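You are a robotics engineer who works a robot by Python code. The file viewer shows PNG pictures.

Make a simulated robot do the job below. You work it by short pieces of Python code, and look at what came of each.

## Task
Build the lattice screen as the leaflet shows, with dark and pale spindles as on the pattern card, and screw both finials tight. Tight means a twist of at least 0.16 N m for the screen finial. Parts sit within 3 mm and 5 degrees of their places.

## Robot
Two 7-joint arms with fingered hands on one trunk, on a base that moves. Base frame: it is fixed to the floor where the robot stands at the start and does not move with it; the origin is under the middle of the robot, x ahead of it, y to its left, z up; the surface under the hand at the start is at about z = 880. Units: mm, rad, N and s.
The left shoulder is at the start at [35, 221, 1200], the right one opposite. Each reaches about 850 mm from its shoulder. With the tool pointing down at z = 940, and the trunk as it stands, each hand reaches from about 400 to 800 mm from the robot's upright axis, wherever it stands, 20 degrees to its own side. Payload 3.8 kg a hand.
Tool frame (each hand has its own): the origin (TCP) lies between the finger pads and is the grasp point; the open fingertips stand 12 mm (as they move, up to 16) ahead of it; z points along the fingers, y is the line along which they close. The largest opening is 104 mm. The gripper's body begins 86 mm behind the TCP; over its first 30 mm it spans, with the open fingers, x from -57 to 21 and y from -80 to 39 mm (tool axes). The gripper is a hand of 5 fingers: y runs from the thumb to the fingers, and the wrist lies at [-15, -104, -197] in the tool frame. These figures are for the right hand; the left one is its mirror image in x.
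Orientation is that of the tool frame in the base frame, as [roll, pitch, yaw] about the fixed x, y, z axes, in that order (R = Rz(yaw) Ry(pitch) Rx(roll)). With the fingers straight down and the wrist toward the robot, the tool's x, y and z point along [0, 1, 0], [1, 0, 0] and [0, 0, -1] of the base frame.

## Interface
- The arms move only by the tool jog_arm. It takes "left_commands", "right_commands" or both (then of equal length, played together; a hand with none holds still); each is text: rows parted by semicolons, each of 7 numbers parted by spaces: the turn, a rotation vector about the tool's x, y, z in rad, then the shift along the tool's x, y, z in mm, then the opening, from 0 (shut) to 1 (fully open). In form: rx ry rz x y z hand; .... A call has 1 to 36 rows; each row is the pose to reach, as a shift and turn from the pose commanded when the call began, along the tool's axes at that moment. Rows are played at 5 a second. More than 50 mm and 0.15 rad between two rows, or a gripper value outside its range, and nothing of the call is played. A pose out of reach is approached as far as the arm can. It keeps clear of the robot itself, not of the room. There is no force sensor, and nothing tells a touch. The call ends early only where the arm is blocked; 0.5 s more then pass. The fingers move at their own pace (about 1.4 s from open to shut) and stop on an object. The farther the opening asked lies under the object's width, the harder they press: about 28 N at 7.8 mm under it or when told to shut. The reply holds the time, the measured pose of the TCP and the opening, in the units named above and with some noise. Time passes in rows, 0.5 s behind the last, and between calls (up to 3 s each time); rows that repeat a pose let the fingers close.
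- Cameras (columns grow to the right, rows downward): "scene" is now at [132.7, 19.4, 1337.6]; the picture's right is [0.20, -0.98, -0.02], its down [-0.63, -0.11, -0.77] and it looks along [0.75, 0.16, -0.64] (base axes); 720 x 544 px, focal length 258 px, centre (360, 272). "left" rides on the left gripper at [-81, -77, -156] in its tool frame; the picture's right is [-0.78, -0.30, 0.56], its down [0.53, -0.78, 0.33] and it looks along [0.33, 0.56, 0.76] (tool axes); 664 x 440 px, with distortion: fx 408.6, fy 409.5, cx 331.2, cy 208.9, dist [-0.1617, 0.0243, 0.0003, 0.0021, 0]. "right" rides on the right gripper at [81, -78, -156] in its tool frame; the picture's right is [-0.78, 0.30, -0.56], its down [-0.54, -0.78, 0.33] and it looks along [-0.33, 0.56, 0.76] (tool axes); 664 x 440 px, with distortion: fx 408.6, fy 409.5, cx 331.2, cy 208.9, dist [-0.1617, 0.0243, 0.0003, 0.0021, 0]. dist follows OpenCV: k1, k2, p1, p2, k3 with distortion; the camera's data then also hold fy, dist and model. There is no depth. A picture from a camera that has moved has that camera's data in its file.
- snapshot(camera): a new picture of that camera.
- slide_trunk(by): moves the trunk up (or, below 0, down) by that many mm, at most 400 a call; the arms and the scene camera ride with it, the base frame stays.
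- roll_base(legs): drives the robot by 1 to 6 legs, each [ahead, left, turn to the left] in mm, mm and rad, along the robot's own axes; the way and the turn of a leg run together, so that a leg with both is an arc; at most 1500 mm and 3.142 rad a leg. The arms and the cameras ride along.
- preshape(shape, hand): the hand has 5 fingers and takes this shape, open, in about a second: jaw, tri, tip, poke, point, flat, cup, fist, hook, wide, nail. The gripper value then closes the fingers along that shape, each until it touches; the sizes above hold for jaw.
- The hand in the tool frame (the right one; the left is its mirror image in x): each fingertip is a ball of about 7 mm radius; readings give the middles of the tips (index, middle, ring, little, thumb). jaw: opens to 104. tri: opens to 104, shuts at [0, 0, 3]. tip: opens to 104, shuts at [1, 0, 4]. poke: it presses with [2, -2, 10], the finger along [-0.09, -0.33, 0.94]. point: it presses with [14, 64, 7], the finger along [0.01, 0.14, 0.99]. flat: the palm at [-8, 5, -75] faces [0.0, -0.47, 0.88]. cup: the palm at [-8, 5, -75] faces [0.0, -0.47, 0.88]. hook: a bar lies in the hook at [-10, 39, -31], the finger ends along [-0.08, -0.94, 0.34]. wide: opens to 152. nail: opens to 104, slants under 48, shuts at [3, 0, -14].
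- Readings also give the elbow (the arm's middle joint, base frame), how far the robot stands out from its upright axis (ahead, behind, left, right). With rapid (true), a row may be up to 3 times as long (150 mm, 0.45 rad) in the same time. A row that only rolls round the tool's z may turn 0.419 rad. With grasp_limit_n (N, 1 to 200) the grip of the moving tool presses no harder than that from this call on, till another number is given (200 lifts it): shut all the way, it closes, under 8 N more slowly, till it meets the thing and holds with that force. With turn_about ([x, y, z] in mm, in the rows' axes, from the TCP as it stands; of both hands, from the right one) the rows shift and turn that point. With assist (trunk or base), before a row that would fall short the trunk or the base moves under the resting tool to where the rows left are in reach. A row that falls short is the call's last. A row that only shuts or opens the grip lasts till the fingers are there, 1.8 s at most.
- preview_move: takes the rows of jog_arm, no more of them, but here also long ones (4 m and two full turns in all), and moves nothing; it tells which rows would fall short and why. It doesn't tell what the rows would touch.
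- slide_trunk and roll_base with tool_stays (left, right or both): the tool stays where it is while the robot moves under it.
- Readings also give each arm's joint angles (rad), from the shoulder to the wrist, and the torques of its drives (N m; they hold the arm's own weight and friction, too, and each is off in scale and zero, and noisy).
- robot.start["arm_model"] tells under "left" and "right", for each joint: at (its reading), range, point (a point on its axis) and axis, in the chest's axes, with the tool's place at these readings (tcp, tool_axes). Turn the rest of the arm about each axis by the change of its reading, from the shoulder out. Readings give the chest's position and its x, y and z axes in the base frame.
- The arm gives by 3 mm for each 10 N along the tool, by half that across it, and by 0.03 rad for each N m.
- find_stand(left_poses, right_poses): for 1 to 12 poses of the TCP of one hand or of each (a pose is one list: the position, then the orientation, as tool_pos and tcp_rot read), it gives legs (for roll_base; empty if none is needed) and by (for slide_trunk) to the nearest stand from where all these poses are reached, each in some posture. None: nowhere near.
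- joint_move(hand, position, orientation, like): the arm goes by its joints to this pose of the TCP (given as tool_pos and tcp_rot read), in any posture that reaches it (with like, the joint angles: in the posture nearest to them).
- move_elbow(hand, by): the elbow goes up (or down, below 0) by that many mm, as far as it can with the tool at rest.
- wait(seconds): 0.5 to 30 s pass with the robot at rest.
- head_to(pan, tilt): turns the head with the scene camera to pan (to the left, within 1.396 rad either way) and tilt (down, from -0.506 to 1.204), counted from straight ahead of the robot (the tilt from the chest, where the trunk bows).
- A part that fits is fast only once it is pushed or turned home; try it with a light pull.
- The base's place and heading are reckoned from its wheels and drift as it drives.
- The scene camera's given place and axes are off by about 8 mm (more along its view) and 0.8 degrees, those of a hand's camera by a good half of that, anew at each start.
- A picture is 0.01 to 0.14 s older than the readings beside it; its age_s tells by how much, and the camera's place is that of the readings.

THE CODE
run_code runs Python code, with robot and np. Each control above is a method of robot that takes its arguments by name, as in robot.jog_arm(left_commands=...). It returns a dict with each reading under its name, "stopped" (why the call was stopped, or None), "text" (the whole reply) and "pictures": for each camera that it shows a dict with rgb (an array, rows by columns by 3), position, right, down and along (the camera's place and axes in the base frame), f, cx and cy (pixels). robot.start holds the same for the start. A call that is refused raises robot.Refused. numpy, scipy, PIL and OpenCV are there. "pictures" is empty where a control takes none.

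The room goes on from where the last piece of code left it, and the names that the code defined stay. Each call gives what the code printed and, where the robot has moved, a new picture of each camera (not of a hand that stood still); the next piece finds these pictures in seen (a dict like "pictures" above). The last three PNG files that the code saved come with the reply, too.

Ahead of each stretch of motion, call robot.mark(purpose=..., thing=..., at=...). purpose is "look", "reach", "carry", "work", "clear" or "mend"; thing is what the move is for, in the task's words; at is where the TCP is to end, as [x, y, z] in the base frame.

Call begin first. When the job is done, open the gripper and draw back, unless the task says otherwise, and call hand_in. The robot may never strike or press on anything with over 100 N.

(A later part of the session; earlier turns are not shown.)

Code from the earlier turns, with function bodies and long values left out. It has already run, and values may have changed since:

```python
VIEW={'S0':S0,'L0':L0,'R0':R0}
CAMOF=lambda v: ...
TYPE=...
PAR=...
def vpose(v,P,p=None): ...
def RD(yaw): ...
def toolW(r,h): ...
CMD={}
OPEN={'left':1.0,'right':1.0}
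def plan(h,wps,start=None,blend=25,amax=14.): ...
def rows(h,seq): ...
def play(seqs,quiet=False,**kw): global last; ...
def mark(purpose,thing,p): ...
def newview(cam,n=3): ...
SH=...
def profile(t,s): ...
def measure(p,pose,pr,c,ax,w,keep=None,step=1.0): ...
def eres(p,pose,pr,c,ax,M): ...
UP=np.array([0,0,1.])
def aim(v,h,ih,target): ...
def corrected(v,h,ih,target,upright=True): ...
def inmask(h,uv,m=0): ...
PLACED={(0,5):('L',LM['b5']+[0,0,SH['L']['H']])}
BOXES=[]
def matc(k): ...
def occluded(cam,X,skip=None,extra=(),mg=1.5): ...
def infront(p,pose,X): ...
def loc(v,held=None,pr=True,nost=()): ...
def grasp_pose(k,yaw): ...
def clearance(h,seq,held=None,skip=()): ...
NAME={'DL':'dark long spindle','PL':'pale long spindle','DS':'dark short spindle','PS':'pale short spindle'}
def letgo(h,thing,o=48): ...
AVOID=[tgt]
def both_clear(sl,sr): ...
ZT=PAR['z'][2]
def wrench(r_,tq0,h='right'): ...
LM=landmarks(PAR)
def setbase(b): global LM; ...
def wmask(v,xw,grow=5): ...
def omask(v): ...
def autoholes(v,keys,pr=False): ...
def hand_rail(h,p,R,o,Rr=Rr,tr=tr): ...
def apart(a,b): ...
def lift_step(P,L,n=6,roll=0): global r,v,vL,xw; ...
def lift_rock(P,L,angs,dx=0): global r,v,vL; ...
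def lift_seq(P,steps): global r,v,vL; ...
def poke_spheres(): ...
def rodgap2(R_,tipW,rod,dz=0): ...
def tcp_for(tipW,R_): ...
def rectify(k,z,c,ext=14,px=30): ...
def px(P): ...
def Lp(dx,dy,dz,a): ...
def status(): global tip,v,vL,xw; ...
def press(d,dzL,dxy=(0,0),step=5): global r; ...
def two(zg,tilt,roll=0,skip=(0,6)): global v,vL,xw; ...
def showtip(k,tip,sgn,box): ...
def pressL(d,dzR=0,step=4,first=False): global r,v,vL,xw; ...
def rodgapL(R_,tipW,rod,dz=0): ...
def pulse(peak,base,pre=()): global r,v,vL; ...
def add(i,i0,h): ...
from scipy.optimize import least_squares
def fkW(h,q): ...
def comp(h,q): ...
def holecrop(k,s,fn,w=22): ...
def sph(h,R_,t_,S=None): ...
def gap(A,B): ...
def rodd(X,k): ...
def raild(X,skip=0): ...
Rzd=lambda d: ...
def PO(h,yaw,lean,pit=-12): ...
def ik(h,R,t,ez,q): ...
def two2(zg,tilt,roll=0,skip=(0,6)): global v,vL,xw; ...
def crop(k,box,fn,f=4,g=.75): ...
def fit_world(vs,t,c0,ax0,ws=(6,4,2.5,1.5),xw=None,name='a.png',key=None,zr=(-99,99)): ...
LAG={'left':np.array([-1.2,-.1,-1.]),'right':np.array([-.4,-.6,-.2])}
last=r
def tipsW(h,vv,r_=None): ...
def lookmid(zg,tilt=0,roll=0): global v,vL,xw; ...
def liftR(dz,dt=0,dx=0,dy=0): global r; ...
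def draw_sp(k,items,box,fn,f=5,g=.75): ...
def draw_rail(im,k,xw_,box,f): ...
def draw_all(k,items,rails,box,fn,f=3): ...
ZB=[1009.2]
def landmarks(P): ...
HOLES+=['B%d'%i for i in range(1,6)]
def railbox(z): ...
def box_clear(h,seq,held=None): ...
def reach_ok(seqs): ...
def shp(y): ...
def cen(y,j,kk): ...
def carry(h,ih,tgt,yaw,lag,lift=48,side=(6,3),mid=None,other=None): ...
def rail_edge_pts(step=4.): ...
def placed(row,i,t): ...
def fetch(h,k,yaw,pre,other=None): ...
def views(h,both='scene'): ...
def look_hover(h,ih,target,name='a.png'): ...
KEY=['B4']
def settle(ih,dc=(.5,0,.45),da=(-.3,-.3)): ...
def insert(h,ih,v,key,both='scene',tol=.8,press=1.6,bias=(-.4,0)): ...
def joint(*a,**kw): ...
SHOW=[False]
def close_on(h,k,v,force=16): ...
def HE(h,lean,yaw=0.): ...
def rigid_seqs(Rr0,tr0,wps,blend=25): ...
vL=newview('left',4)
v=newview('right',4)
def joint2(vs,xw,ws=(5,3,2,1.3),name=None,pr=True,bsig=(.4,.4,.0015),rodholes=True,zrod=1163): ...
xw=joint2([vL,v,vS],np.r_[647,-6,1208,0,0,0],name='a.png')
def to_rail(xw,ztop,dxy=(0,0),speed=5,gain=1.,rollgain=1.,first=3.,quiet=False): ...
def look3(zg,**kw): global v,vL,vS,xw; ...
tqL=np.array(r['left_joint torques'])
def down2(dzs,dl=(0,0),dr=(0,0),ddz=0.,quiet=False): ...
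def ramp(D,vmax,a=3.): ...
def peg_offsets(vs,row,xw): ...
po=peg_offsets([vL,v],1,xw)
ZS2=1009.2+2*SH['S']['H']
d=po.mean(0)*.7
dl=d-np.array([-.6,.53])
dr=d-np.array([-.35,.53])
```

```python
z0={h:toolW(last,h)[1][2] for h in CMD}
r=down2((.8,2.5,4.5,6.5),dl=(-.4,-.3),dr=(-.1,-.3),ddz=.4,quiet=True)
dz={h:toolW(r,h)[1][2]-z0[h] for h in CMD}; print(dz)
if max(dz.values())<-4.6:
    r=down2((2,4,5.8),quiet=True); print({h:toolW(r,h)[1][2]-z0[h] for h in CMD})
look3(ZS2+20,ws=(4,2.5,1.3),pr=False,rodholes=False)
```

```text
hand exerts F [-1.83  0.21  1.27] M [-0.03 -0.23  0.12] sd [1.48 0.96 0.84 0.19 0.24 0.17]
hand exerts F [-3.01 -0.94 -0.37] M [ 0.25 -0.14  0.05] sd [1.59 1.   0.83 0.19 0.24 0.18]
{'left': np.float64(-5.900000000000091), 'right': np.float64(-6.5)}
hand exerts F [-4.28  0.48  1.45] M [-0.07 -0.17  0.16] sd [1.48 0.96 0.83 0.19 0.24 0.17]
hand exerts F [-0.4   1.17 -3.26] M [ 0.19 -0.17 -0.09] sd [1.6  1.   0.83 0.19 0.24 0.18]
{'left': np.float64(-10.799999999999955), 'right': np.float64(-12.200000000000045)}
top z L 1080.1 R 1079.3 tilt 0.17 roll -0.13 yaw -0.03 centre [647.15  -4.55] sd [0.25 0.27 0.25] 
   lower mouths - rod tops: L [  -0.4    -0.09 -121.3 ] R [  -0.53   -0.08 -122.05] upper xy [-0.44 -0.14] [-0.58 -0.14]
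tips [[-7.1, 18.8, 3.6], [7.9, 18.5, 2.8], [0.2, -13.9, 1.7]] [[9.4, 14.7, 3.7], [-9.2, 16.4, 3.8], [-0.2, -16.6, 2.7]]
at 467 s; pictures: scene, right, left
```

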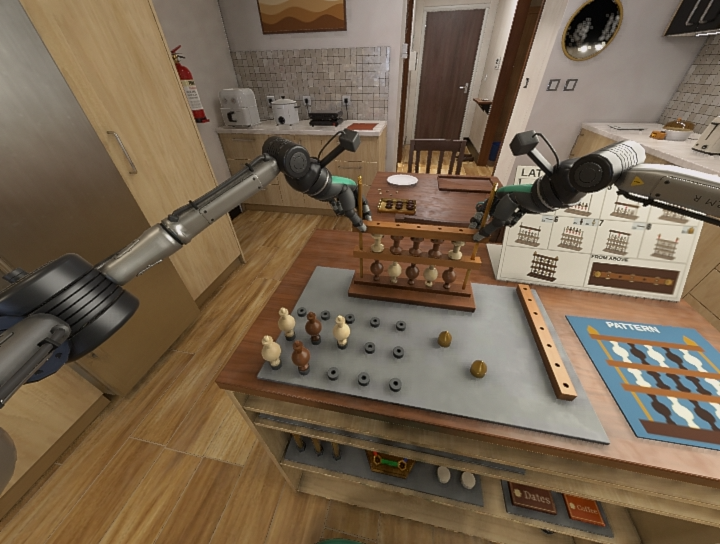

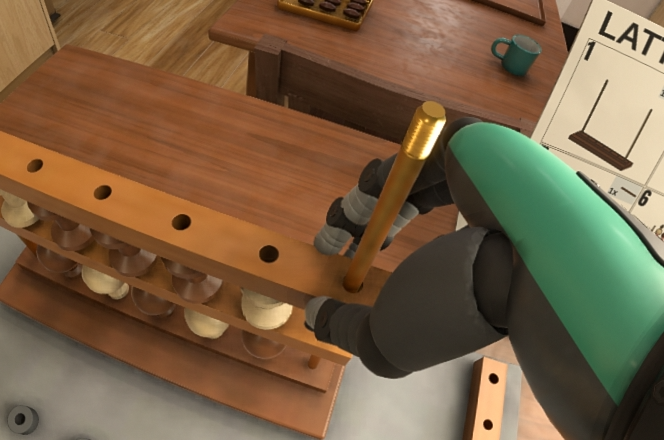

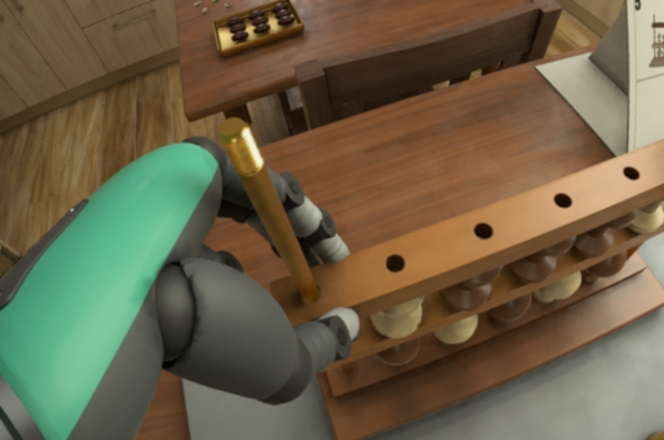

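```python
ZB[0]=1079.4; PAR['Bo']=np.array([-.4,-.1,0]); setbase(np.r_[647.2,-4.45,np.radians(-90.22)]); BOXES.append(railbox(ZB[0])); HOLES+=['B%d'%i for i in range(1,6)]
for k_ in ('r1c0','r1c1','r2c0','r2c1'):
    for yaw in (-15,-25,-35,-45):
        g,Rg=grasp_pose(k_,yaw); pv=robot.preview_move(left_commands=rows('left',[(g+[0,0,120],Rg,.5),(g+[0,0,60],Rg,.5),(g,Rg,.5)]))['text']
        if 'every row is in reach' in pv: print(k_,yaw); break
RPARK=np.array([505,-240,1065.]); LAG['left']=np.array([-1.4,.2,-.9]); LAG['right']=np.array([0,0,-.3])
Rl,tl=CMD['left']; Rc,tc=CMD['right']; k='r1c0'; g,Rg=grasp_pose(k,-15); g=g-LAG['left']
rel={'left':[(tl,Rl,30/104),(tl,Rl,44/104)],'right':[(tc,Rc,30/104),(tc,Rc,44/104)]}
sl=plan('left',[(tl+[0,30,24],Rl,46,16),(tl+[-12,68,34],Rl,48,30),(np.array([540,235,1075.]),HE('left',10,-10),50,40),(np.r_[g[:2],1018],Rg,50,40),(g,Rg,50,20)],start=(Rl,tl,44/104))
sr=plan('right',[(tc+[0,-30,24],Rc,46,16),(tc+[-12,-68,34],Rc,46,30),(RPARK,RD(10),46,36)],start=(Rc,tc,44/104))
oL,oR=OPEN['left'],OPEN['right']; OPEN['left']=OPEN['right']=44/104
print(clearance('left',sl),clearance('right',sr),box_clear('left',sl),box_clear('right',sr),both_clear(sl,sr),reach_ok({'left':sl,'right':sr})); OPEN['left'],OPEN['right']=oL,oR
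```

```text
r1c0 -15
r1c1 -15
r2c0 -15
r2c1 -15
clear [('r1c0', 7.7), ('b0', 12.5), ('r2c0', 12.7), ((1, 1), 26.5)]
clear [('b6', 12.6), ((1, 5), 28.6), ((1, 4), 59.1), ((0, 5), 80.3)]
rails clear 8.9
rails clear 9.0
hands apart [188. 211. 237. 278. 309. 309. 308. 304. 299. 297. 298. 302. 306. 312. 315.]
7.694013369983866 12.632949728858414 8.874622185497742 9.000882731594402 187.6783300224256 True
at 467 s; pictures: scene
```

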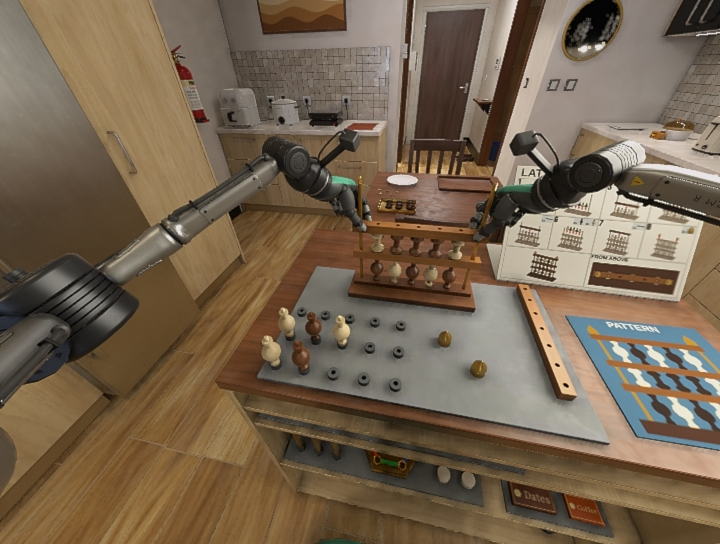

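```python
mark('clear','second rail',tl+[-12,68,34]); play(rel,quiet=True)
mark('reach',NAME[TYPE[k]],g); r=play({'left':sl,'right':sr})
v=newview('left'); R,t=loc(v); print('centre in tool',(matc(k)-t)@R)
vR=newview('right',4); vS=newview('scene',4); SHOW[0]=True; joint([vS,vR],name='a.png',ws=(3,2,1.3)); SHOW[0]=False
```

```text
left at [451.99 247.99 938.2 ] err [-1.92  2.12 -1.39] rot [-0.02 -0.09 -0.14] w 48.1 q [ 0.94  1.39 -1.06  2.2   0.98 -0.95  0.66]
right at [ 504.19 -240.24 1064.2 ] err [-0.81 -0.24 -0.8 ] rot [ 0.18 -0.   -0.05] w 45.8 q [ 1.89  1.22 -1.67  2.03 -1.84  1.13 -2.43]
L132 [] ['r1c0', 'r1c1', 'r1c2', 'r2c0', 'r2c1'] worst px 0 
   tool [453.41 246.07 938.52] -cmd [-0.51  0.2  -1.06] rot-cmd [-0.01 -0.16 -0.18] dv [-0.   -0.11 -0.  ] [-0.88 -1.31 -0.45]
centre in tool [-0.23  0.63  2.34]
base [649.3   -4.47] -90.19 rail off [ 2.24 -0.07] 0.07
   S42 ['C0', 'C2', 'C3', 'C4', 'C5', 'C6', 'C1', 'B1', 'B2', 'B3', 'B4', 'B5'] px 6.20 edges [(48, 0.92)] rods [('0', 54), ('6', 54)] sp [] dv [-0.16  0.1  -0.51] [1.   2.55 6.67]
   R127 ['C2', 'C4', 'C5'] px 0.17 edges [] rods [] sp [] dv [-0.03  0.04 -0.02] [0.87 0.56 0.63]
at 472 s; pictures: scene, right, left, a.png
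```

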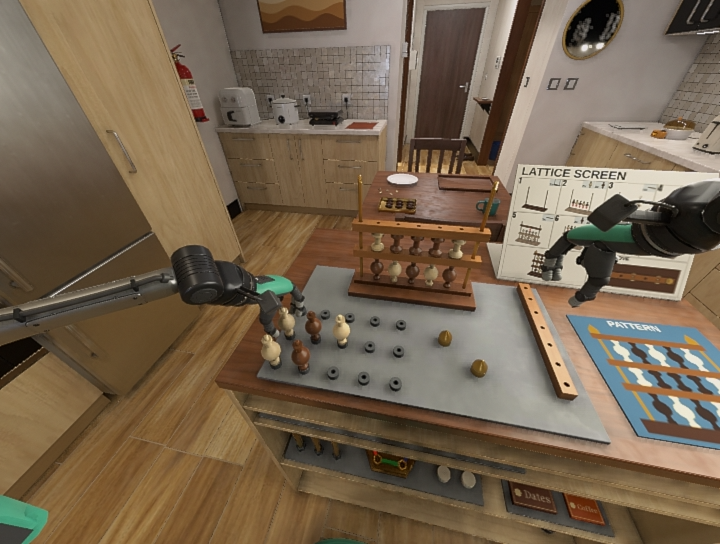

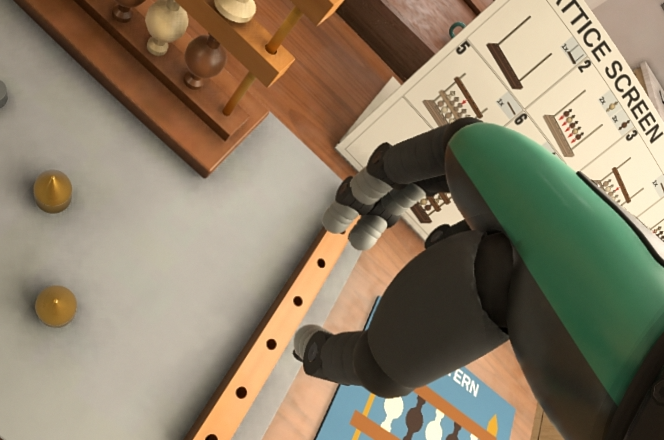

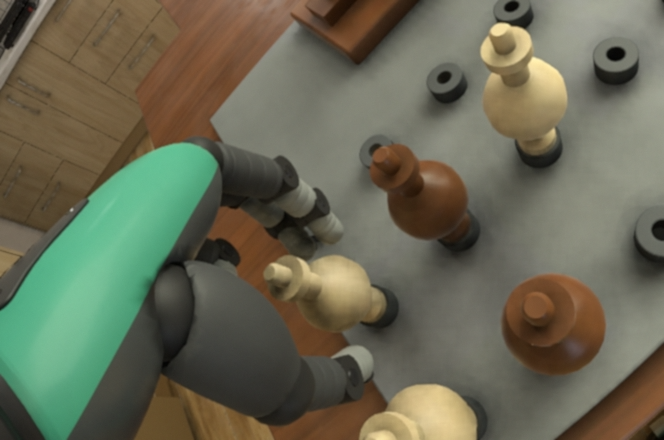

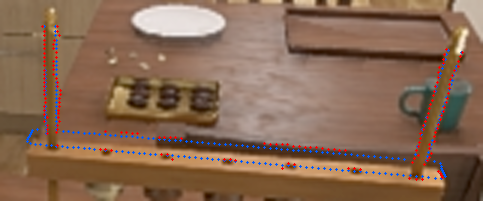

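```python
_autoholes=autoholes
def autoholes(v,keys,pr=False): return _autoholes(v,[k for k in keys if not(v[0]=='S' and k[0]=='B')],pr)
PAR['Bo']=np.array([-.4,-.1,0]); setbase(np.r_[647.0,-4.45,np.radians(-90.22)]); PAR['v'+vS]=np.zeros(6); PAR['v'+vR]=np.zeros(6)
SHOW[0]=True; joint([vS],name='a.png',ws=(2,1.5,1.2)); SHOW[0]=False
draw_all(vS,[(t_,c,UP) for t_,c in PLACED.values()],[np.r_[LM['b3'][:2],z,0,0,0] for z in (1009.2,1079.4)],(340,200,500,315),'b.png',8)
```

```text
base [647.05  -4.39] -90.21 rail off [ 0.1 -0.1] 0.01
   S42 ['C0', 'C2', 'C3', 'C4', 'C5', 'C6', 'C1'] px 0.11 edges [(218, 0.13)] rods [('0', 54), ('6', 54)] sp [] dv [ 0.05 -0.02 -0.  ] [-0.   -0.38  0.71]
at 472 s; pictures: a.png, b.png
```

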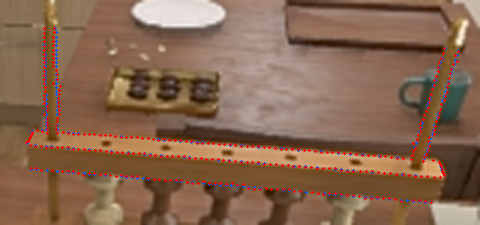

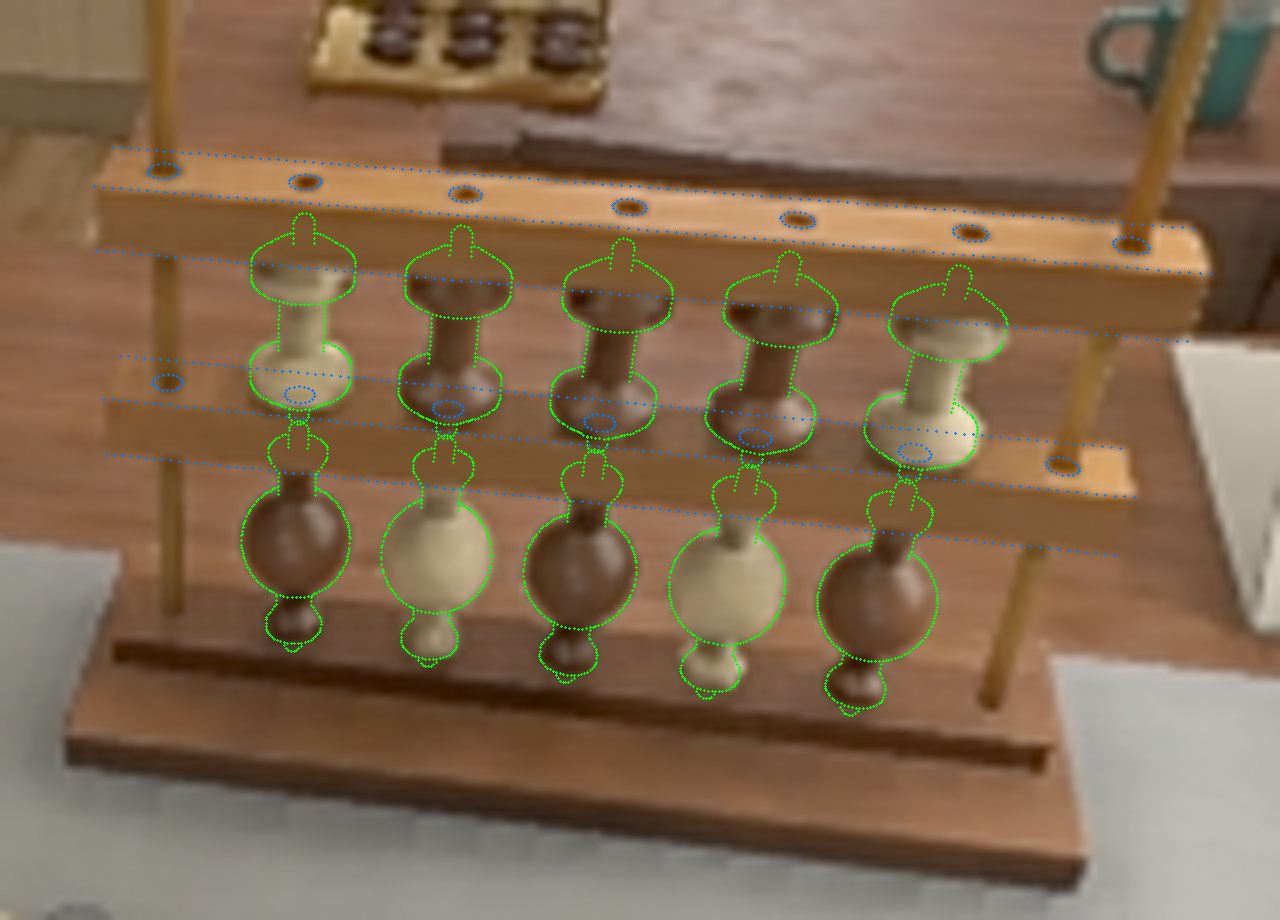

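```python
ih,v=close_on('left',k,v)
tgt=LM['B5'].copy(); AVOID[0]=tgt; HOLES.remove('B5'); KEY[0]='B5'
ih,v=carry('left',settle(ih,dc=(.2,0,.2),da=(0,0)),tgt,-15,(-1.3,0,-1.8),lift=60,mid=[np.array([500,170,1070.]),np.array([565,0,1140.])])
```

```text
L132 in hand c [-0.39  0.6   2.33] tilt [-0.06  0.02] tip [-0.34  0.58 46.34] med 0.2 n 236 sd [0.13 0.13]
shift [-0.97 -0.14  0.16]
standing centre in tool [0.21 1.38 3.14] [[-9.4, 22.6, 4.4], [9.2, 20.4, 3.1], [-0.8, -18.7, 2.4]]
L133 in hand c [0.1  2.02 3.13] tilt [-0.38  1.21] tip [ 0.39  1.1  47.13] med 0.15 n 179 sd [0.19 0.16]
clear [('b6', 15.1), ((1, 5), 17.8), ('r2c0', 19.6), ('r1c1', 24.2)]
rails clear 23.8
left at [ 643.9   -92.28 1129.8 ] err [-2.15 -0.1  -1.7 ] rot [ 0.1   0.   -0.25] w 28.0 q [ 1.72 -0.03 -1.26  0.88  1.04 -1.3   0.63]
base [646.94  -4.25] -90.19 rail off [-0.06 -0.45] 0.02
   L134 ['C0', 'C1'] px 0.11 edges [(98, 0.08)] rods [('6', 37)] sp [157] dv [-0.01 -0.07  0.04] [-1.16 -0.36 -0.01]
   S43 ['C0', 'C2', 'C3', 'C4', 'C5', 'C6', 'C1'] px 0.12 edges [(216, 0.14)] rods [('0', 54), ('6', 54)] sp [133] dv [ 0.05 -0.03 -0.02] [-0.02 -0.3   0.71]
   in hand [0.32 1.86 3.13] [-0.61  1.1 ]
peg tip - hole [0.2  0.32 3.24] lean deg [-0.35 -0.39] tool-cmd [-1.44 -0.26 -1.76]
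at 479 s; pictures: scene, left
```

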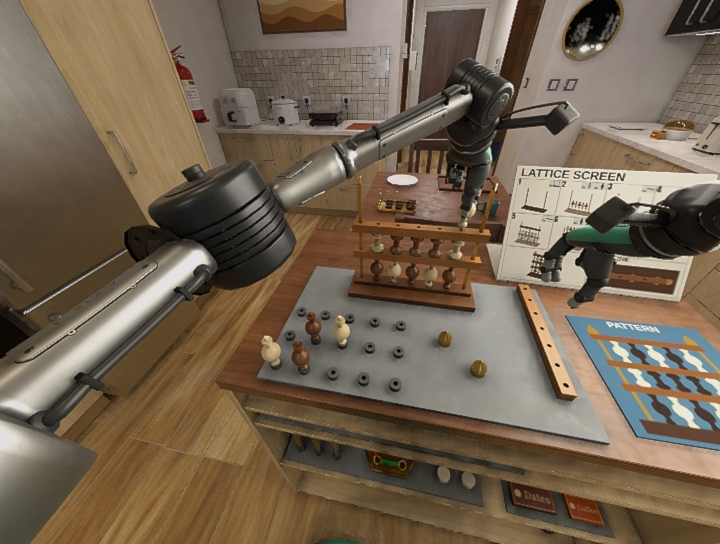

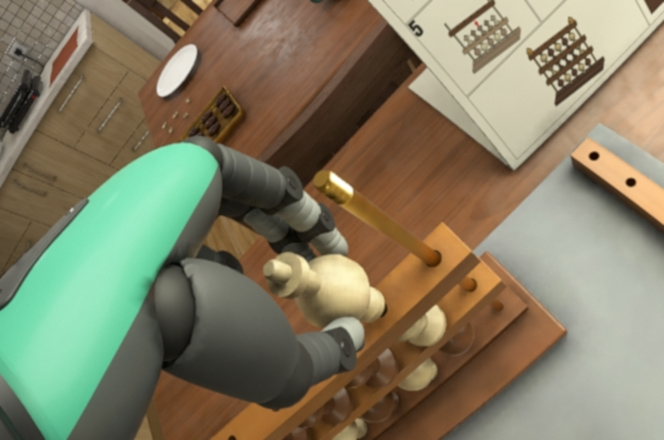

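```python
e,v,ih=insert('left',ih,v,'B5'); assert e[2]<-8.3,e
placed(2,5,'L'); letgo('left','pale long spindle',o=50)
tc=CMD['left'][1]; k='r1c1'; LAG['left']=np.array([-1.0,.2,-.9])
v=fetch('left',k,-15,[(tc+[0,3,60],26),(tc+[-62,35,62],38),(np.array([495,130,1090.]),44)])
```

```text
peg tip - hole [0.6  0.32 3.24] lean deg [-0.35 -0.39] tool-cmd [-1.44 -0.26 -1.76]
peg tip - hole [-0.7   0.5  -7.88] lean deg [-0.27 -0.06] tool-cmd [-1.87  0.43  1.14]
Traceback (most recent call last):
  File "code277", line 2, in <module>
    e,v,ih=insert('left',ih,v,'B5'); assert e[2]<-8.3,e
                                            ^^^^^^^^^
AssertionError: [-0.7   0.5  -7.88]
at 480 s; pictures: scene, left
```

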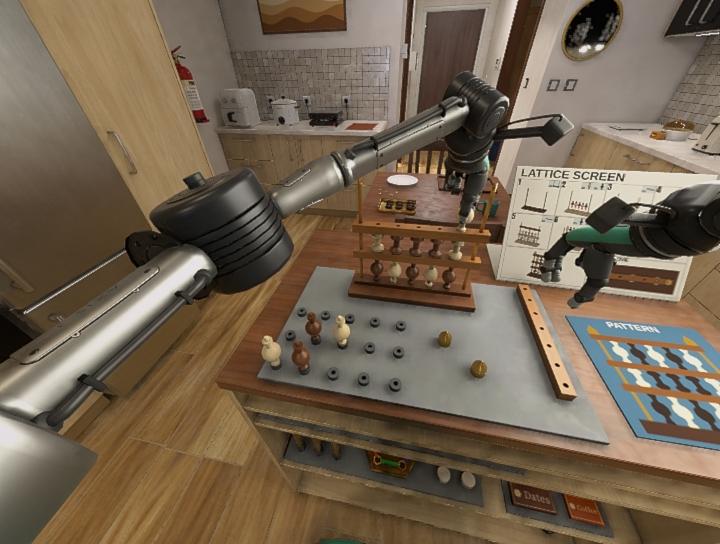

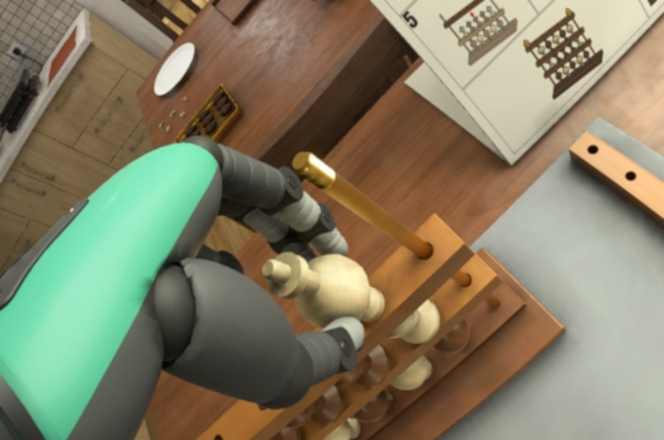

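```python
v=newview('left',6); vS=newview('scene',8)
ih3=joint([v,vS],ih,'left',zsig=2,ws=(2,1.5,1.2)); aim(v,'left',ih3,LM['B5'])
draw_sp(v,[('L',LM['B5']+[0,0,34.8],UP)],(250,230,420,350),'a.png',7); draw_sp(vS,[('L',LM['B5']+[0,0,34.8],UP)],(440,200,490,245),'b.png',18); wrench(last,tqL,'left')
```

```text
base [647.1   -4.28] -90.2 rail off [ 0.08 -0.38] -0.05
   L136 ['C0', 'C1'] px 0.08 edges [(82, 0.1)] rods [('6', 35)] sp [156] dv [-0.05 -0.04  0.01] [-0.44  1.03  0.31]
   S45 ['C0', 'C2', 'C3', 'C4', 'C5', 'C6', 'C1'] px 0.09 edges [(213, 0.14)] rods [('0', 54), ('6', 54)] sp [109] dv [ 0.05 -0.03  0.01] [ 0.07 -0.49  0.72]
   in hand [0.34 1.98 3.07] [-0.34  1.09]
peg tip - hole [-0.7   0.49 -7.78] lean deg [-0.34 -0.08] tool-cmd [-1.86  0.43  1.19]
hand exerts F [-0.8  -0.04 -2.51] M [ 0.23 -0.11  0.3 ] sd [1.33 1.07 0.96 0.2  0.26 0.13]
at 480 s; pictures: a.png, b.png
```

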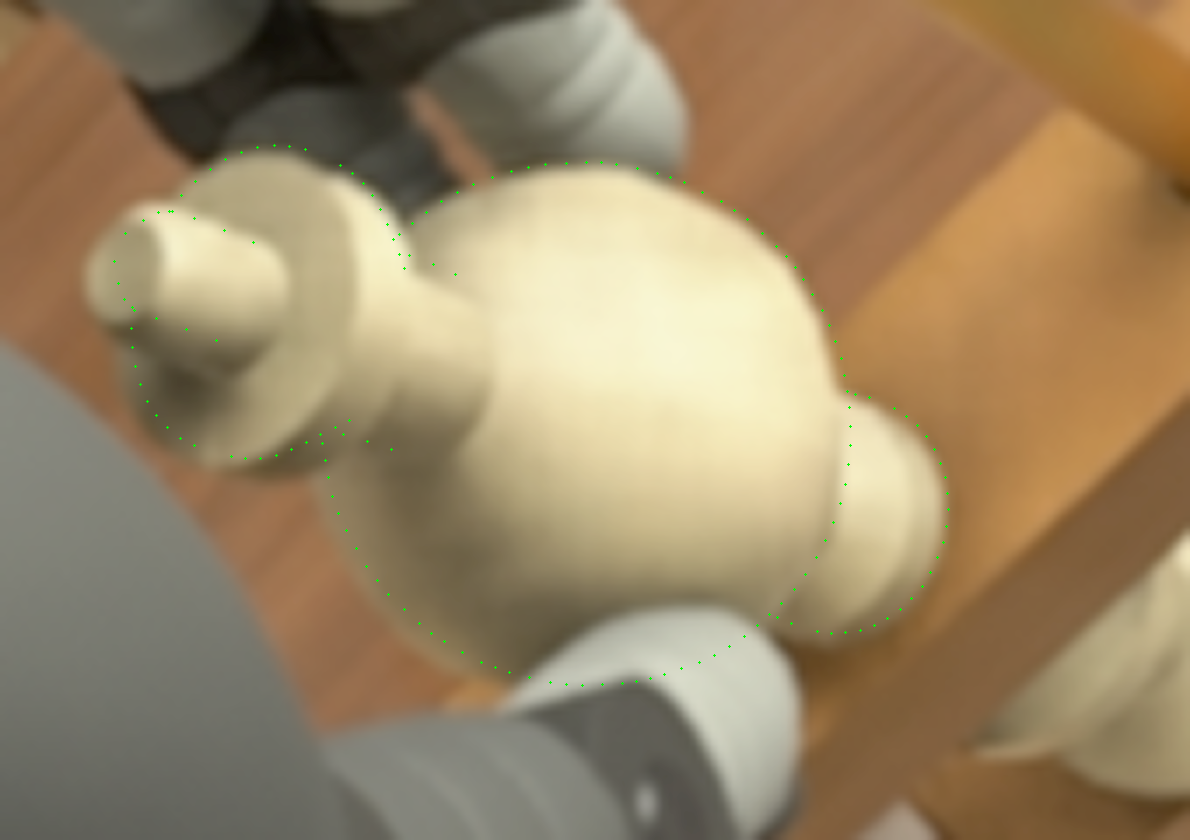

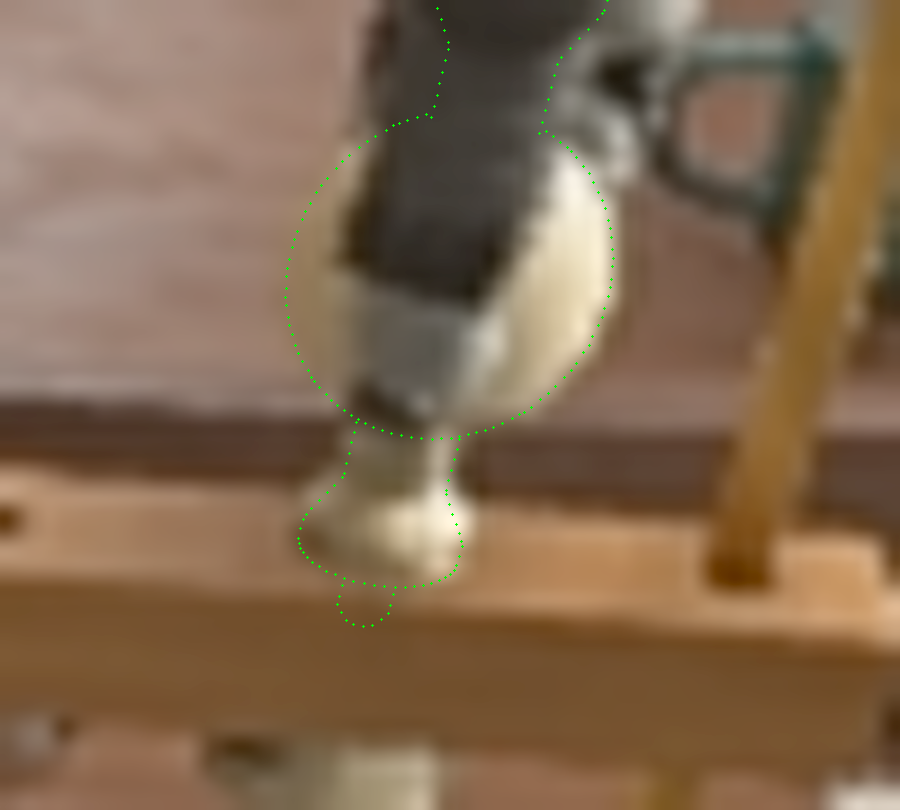

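```python
letgo('left','pale long spindle',o=50)
v=newview('left',4); vS=newview('scene',6)
ih3=joint([v,vS],ih,'left',zsig=2,ws=(2.5,1.5,1.2)); aim(v,'left',ih3,LM['B5'])
```

```text
base [647.06  -4.29] -90.2 rail off [-0.03 -0.37] -0.01
   L137 ['C0', 'C1'] px 0.11 edges [(61, 0.12)] rods [('6', 32)] sp [202] dv [ 0.04 -0.04 -0.04] [-0.48 -1.    0.46]
   S46 ['C0', 'C2', 'C3', 'C4', 'C5', 'C6', 'C1'] px 0.11 edges [(212, 0.12)] rods [('0', 54), ('6', 54)] sp [99] dv [ 0.05 -0.03 -0.01] [-0.12 -0.44  0.61]
   in hand [0.21 1.5  2.61] [-0.39  1.22]
peg tip - hole [-0.46  0.28 -8.26] lean deg [-0.19 -0.1 ] tool-cmd [-1.08  0.21 -2.24]
at 482 s; pictures: scene, left
```

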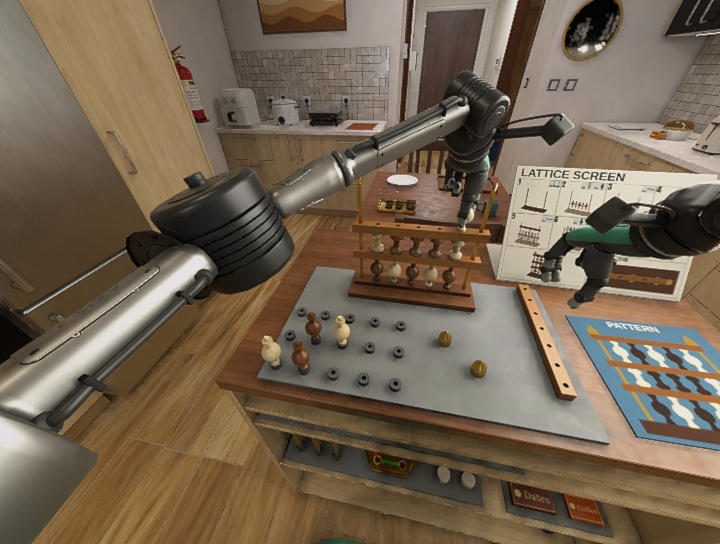

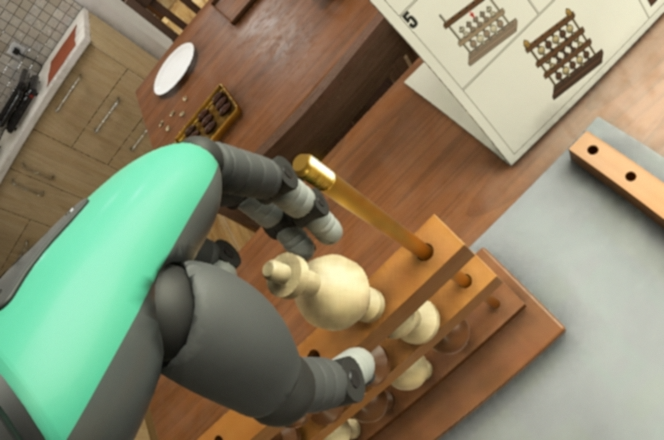

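```python
placed(2,5,'L')
tc=CMD['left'][1]; k='r1c1'; LAG['left']=np.array([-1.0,.2,-.9])
v=fetch('left',k,-15,[(tc+[0,3,62],26),(tc+[-62,35,64],38),(np.array([495,130,1090.]),44)])
ih,v=close_on('left',k,v)
```

```text
clear [('r1c1', 8.1), ((2, 5), 8.8), ('r2c1', 12.2), ('b6', 21.4)]
rails clear 43.2
left at [453.42 187.25 938.5 ] err [ 0.06  0.48 -1.09] rot [ 0.08  0.07 -0.2 ] w 50.0 q [ 1.16  1.23 -1.3   2.22  0.86 -1.05  0.85]
L138 [] ['r1c2', 'r2c1'] worst px 0 
   tool [453.32 187.03 938.89] -cmd [-0.04  0.27 -0.7 ] rot-cmd [ 0.16 -0.06 -0.22] dv [ 0.03 -0.02  0.02] [-0.28 -0.51  0.53]
centre in tool [-0.32  0.59  2.7 ]
L138 in hand c [-0.26  0.55  2.7 ] tilt [0.26 0.11] tip [-0.46  0.46 46.71] med 0.15 n 231 sd [0.14 0.14]
shift [-0.99 -0.   -0.2 ]
standing centre in tool [0.1  1.51 3.49] [[-8.7, 21.8, 4.1], [8.9, 21.9, 2.5], [-0.4, -18.3, 1.5]]
L139 in hand c [0.71 2.63 3.5 ] tilt [0.8  1.72] tip [ 0.09  1.31 47.48] med 0.23 n 188 sd [0.2  0.17]
at 488 s; pictures: scene, left
```

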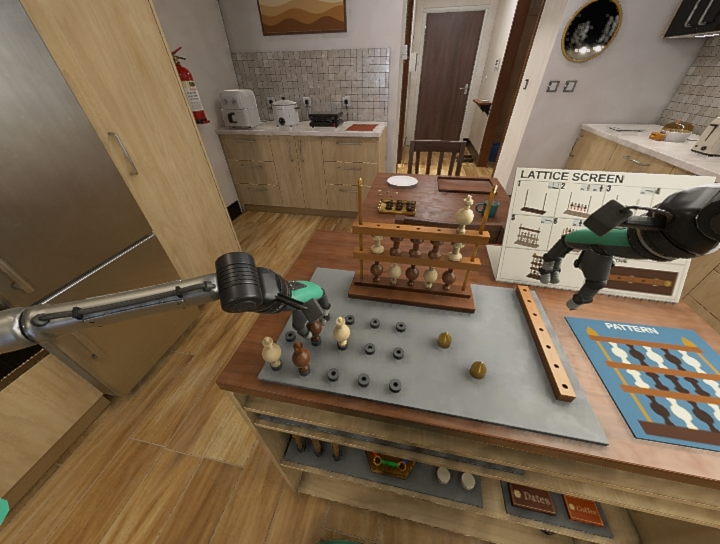

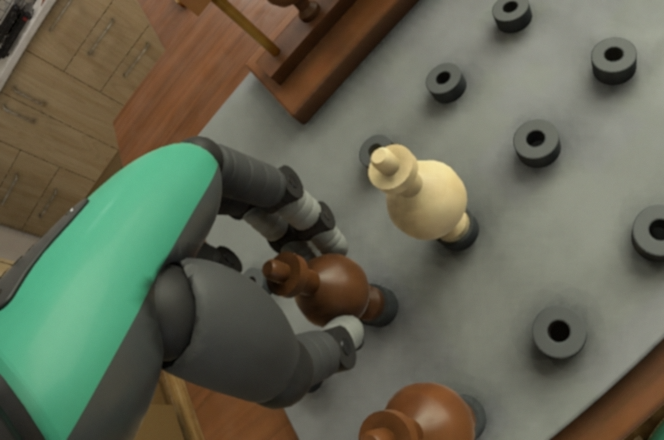

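```python
def place_long(i,ih,lag=(-1.3,0,-1.8),mid=None,side=(6,3),lift=62):
    global v,e
    key='B%d'%i; tgt=LM[key].copy(); AVOID[0]=tgt; HOLES.remove(key); KEY[0]=key
    ih,v=carry('left',settle(ih,dc=(.1,-.1,0),da=(-.2,-.1)),tgt,-15,lag,lift=lift,mid=mid,side=side)
    e,v,ih=insert('left',ih,v,key,bias=(0,-.1),press=1.2); return ih
ih=place_long(4,ih,mid=[np.array([515,135,1075.]),np.array([570,20,1140.])])
```

```text
clear [((2, 5), 11.6), ((1, 4), 17.8), ('r2c1', 19.0), ('r1c2', 24.1)]
rails clear 23.9
left at [ 643.53  -47.47 1130.5 ] err [-1.88  1.3  -1.12] rot [ 0.19 -0.07 -0.21] w 27.9 q [ 1.71  0.12 -1.26  1.04  1.05 -1.33  0.64]
base [646.99  -4.16] -90.19 rail off [-0.  -0.4] 0.03
   L140 ['C0'] px 0.04 edges [(115, 0.09)] rods [('6', 49)] sp [164] dv [-0.02 -0.04  0.04] [-1.16  0.04 -0.32]
   S47 ['C0', 'C2', 'C3', 'C4', 'C5', 'C6', 'C1'] px 0.14 edges [(208, 0.13)] rods [('0', 54), ('6', 54)] sp [106] dv [ 0.05 -0.03 -0.  ] [ 0.18 -0.33  0.88]
   in hand [0.83 2.49 3.63] [0.15 0.85]
peg tip - hole [1.25 1.29 4.  ] lean deg [-0.87 -0.36] tool-cmd [-0.69  1.07 -0.67]
peg tip - hole [1.25 1.39 4.  ] lean deg [-0.87 -0.36] tool-cmd [-0.69  1.07 -0.67]
peg tip - hole [-0.85 -1.28  1.77] lean deg [ 0.16 -0.09] tool-cmd [-1.29 -0.21 -0.65]
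peg tip - hole [0.45 0.34 2.22] lean deg [-0.1  -0.26] tool-cmd [-0.83 -0.31 -0.18]
peg tip - hole [-1.04  0.33 -8.5 ] lean deg [0.75 0.62] tool-cmd [-1.69  0.96  1.7 ]
at 494 s; pictures: scene, left
```

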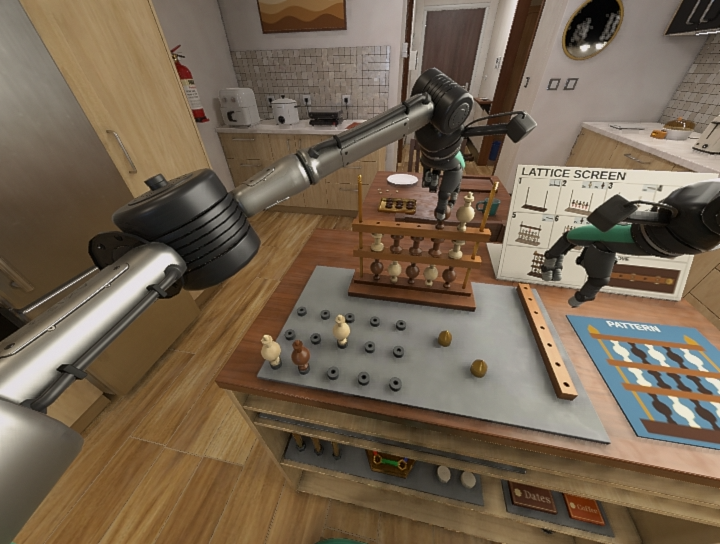

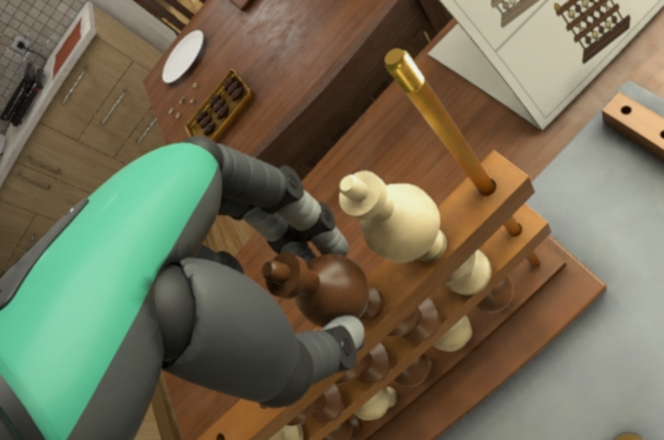

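```python
def insert(h,ih,v,key,both='scene',tol=.9,press=1.6,bias=(-.4,0)):
    for it in range(3):
        tgt=LM[key]+np.r_[bias,0]; tip,ax=aim(v,h,ih,tgt); e=tip-tgt
        if np.linalg.norm(e[:2])<tol+.25*it and np.degrees(np.linalg.norm(ax[:2]))<2.2: break
        if it==2: raise RuntimeError('not aligned')
        pc,Rc=corrected(v,h,ih,tgt+np.r_[.25*e[:2],1.8],upright=np.degrees(np.linalg.norm(ax[:2]))>1.3); play({h:[(pc+[0,0,.4],Rc,0),(pc,Rc,0)]},quiet=True)
        vs=views(h,both); v=vs[0]; ih=joint(vs,ih,h,zsig=.3,ws=(2,1.3),pr=False)
    lp=SH[ih['t']]['lp']; pc,Rc=corrected(v,h,ih,tgt+[0,0,min(1.,e[2])],upright=False); z0=pc[2]-min(1.,e[2]); pc[:2]=CMD[h][1][:2]+.6*(pc[:2]-CMD[h][1][:2])
    seq=[(np.r_[pc[:2],z0+dz],Rc,0) for dz in (min(1.,e[2]),-1.5,-4.5,-8,-lp-press)]
    play({h:seq},quiet=True)
    vs=views(h,both); v=vs[0]; ih2=joint(vs,ih,h,zsig=.6,ws=(2.5,1.5,1.2),name='a.png',pr=False); tip,ax=aim(v,h,ih2,LM[key])
    return tip-LM[key],v,ih2
placed(2,4,'L'); letgo('left','dark long spindle',o=50)
tc=CMD['left'][1]; k='r2c0'; LAG['left']=np.array([-.6,.3,-.8])
v=fetch('left',k,-15,[(tc+[0,3,62],26),(tc+[-62,35,64],38),(np.array([455,170,1090.]),44)])
ih,v=close_on('left',k,v)
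```

```text
clear [('r2c0', 8.4), ((2, 4), 8.6), ((2, 5), 14.4), ('r2c1', 26.8)]
rails clear 42.5
left at [381.35 246.72 937.9 ] err [-1.71  0.92 -1.59] rot [ 0.16 -0.08 -0.2 ] w 49.4 q [ 1.09  1.62 -1.3   2.44  0.9  -0.86  0.8 ]
L144 [] ['r1c2', 'r2c0', 'r2c1'] worst px 0 
   tool [382.75 246.32 939.35] -cmd [-0.3   0.52 -0.13] rot-cmd [ 0.11 -0.19 -0.11] dv [-0.   -0.04 -0.  ] [-0.45 -0.65  0.19]
centre in tool [-0.29  1.26  3.17]
L144 in hand c [-0.46  1.35  3.16] tilt [0.03 0.07] tip [-0.48  1.29 47.16] med 0.22 n 233 sd [0.13 0.12]
shift [-0.27 -0.4  -0.66]
standing centre in tool [-0.1   1.37  2.31] [[-8.6, 22.7, 3.9], [9.6, 21.6, 4.2], [0.0, -20.0, 3.4]]
L145 in hand c [-0.31  1.66  2.31] tilt [-0.03  0.25] tip [-0.29  1.47 46.32] med 0.18 n 184 sd [0.18 0.16]
at 502 s; pictures: scene, left
```

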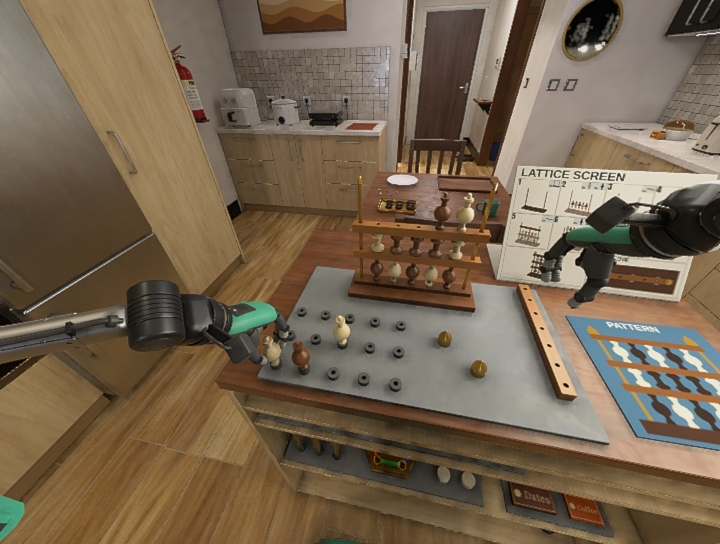

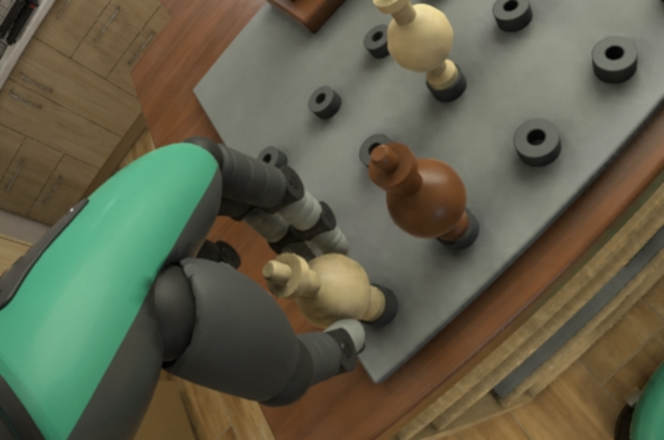

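```python
ih=place_long(3,ih,lag=(-1.0,.4,-1.3),mid=[np.array([470,175,1075.]),np.array([560,55,1138.])],lift=55)
```

```text
clear [((2, 4), 11.2), ((1, 3), 17.3), ('r2c1', 23.9), ((1, 4), 40.0)]
rails clear 23.2
left at [ 644.61   -5.04 1129.6 ] err [-2.06 -0.85 -0.41] rot [ 0.13  0.03 -0.2 ] w 26.5 q [ 1.68  0.24 -1.22  1.12  1.07 -1.36  0.59]
base [647.3   -4.24] -90.24 rail off [-0.07 -0.52] 0.07
   L146 [] px 0.00 edges [(118, 0.11)] rods [('0', 23), ('6', 51)] sp [159] dv [-0.04 -0.02 -0.  ] [-0.21  0.41 -0.55]
   S51 ['C0', 'C2', 'C3', 'C4', 'C5', 'C6', 'C1'] px 0.13 edges [(207, 0.15)] rods [('0', 54), ('6', 54)] sp [120] dv [ 0.05 -0.02 -0.02] [-0.11 -0.37  0.7 ]
   in hand [-0.39  1.76  2.22] [-1.3  -0.12]
peg tip - hole [-0.11  0.59  4.15] lean deg [-0.62 -1.21] tool-cmd [-1.63 -0.07 -0.25]
peg tip - hole [-0.11  0.69  4.15] lean deg [-0.62 -1.21] tool-cmd [-1.63 -0.07 -0.25]
peg tip - hole [-0.17 -0.19 -7.82] lean deg [-0.31 -0.49] tool-cmd [-1.7   0.2   2.19]
at 508 s; pictures: scene, left
```

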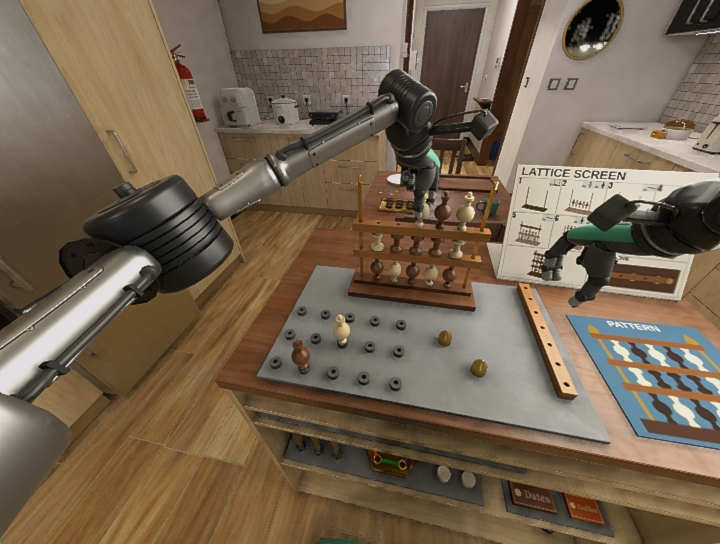

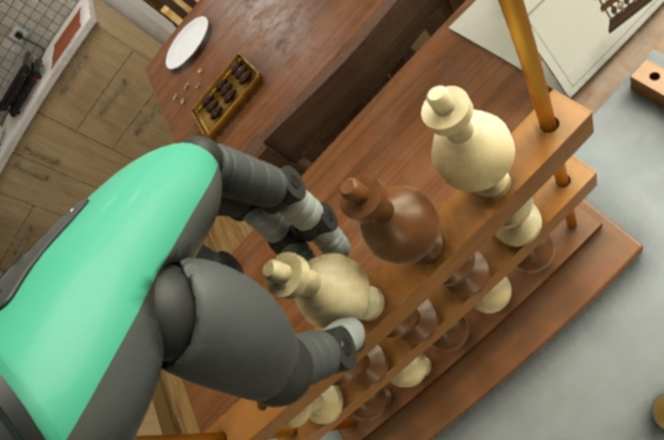

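```python
placed(2,3,'L'); letgo('left','pale long spindle',o=50)
tc=CMD['left'][1]; k='r2c1'
v=fetch('left',k,-15,[(tc+[0,2,62],26),(tc+[-66,25,64],38),(np.array([445,145,1090.]),44)])
ih,v=close_on('left',k,v)
```

```text
clear [((2, 3), 8.0), ('r2c1', 8.4), ((2, 4), 15.1), ('r1c2', 33.1)]
rails clear 40.7
left at [380.98 186.88 938.1 ] err [-2.07  0.17 -1.39] rot [ 0.25  0.03 -0.14] w 49.9 q [ 1.1   1.4  -1.3   2.47  0.78 -1.06  0.98]
L148 [] ['r1c2', 'r2c1'] worst px 0 
   tool [382.49 186.3  938.67] -cmd [-0.56 -0.42 -0.81] rot-cmd [ 0.14 -0.05 -0.15] dv [ 0.01 -0.04 -0.02] [-0.09 -0.56  1.03]
centre in tool [0.68 1.27 2.49]
L148 in hand c [0.7  1.13 2.49] tilt [0.24 0.01] tip [ 0.52  1.12 46.49] med 0.17 n 247 sd [0.14 0.13]
shift [-0.18  0.78  0.02]
standing centre in tool [-0.33  1.69  3.28] [[-9.0, 21.5, 3.5], [8.6, 21.3, 3.9], [0.1, -19.4, 2.6]]
L149 in hand c [0.74 2.3  3.27] tilt [1.46 0.94] tip [-0.38  1.58 47.26] med 0.26 n 197 sd [0.17 0.15]
at 515 s; pictures: scene, left
```

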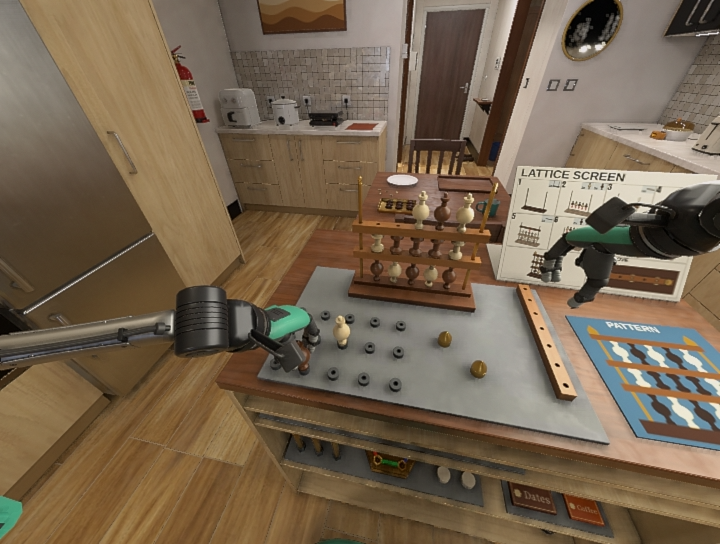

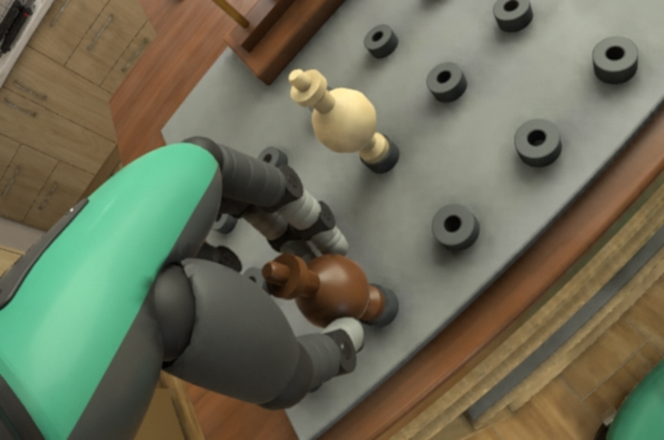

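```python
ih=place_long(2,settle(ih,dc=(0,0,0),da=(-.6,-.2)),lag=(-1.2,.2,-.6),mid=[np.array([455,135,1075.]),np.array([545,70,1136.])],lift=70,side=(2,2))
```

```text
clear [((2, 3), 11.2), ((1, 2), 16.6), ('b0', 35.3), ('r1c2', 38.8)]
rails clear 22.4
left at [ 643.26   39.71 1128.9 ] err [-2.92  0.75 -1.34] rot [-0.1  -0.06 -0.38] w 28.1 q [ 1.64  0.36 -1.19  1.23  1.07 -1.37  0.55]
base [647.54  -4.22] -90.23 rail off [-0.37 -0.26] 0.04
   L150 [] px 0.00 edges [(124, 0.12)] rods [('0', 25), ('6', 31)] sp [154] dv [-0.01 -0.03 -0.02] [-0.58  0.56 -0.8 ]
   S53 ['C0', 'C2', 'C3', 'C4', 'C5', 'C6', 'C1'] px 0.10 edges [(194, 0.17)] rods [('0', 54), ('6', 54)] sp [115] dv [ 0.05 -0.04 -0.01] [ 0.07 -0.42  0.62]
   in hand [0.36 2.04 4.13] [0.72 1.58]
peg tip - hole [-1.21 -0.16  1.91] lean deg [ 0.77 -0.19] tool-cmd [-1.61  0.39 -0.83]
peg tip - hole [-1.21 -0.06  1.91] lean deg [ 0.77 -0.19] tool-cmd [-1.61  0.39 -0.83]
peg tip - hole [0.63 0.14 0.54] lean deg [ 0.68 -0.19] tool-cmd [-0.79  0.52 -1.87]
peg tip - hole [-0.2  -0.66 -9.84] lean deg [ 1.69 -0.07] tool-cmd [-0.49 -0.21 -0.94]
at 521 s; pictures: scene, left
```

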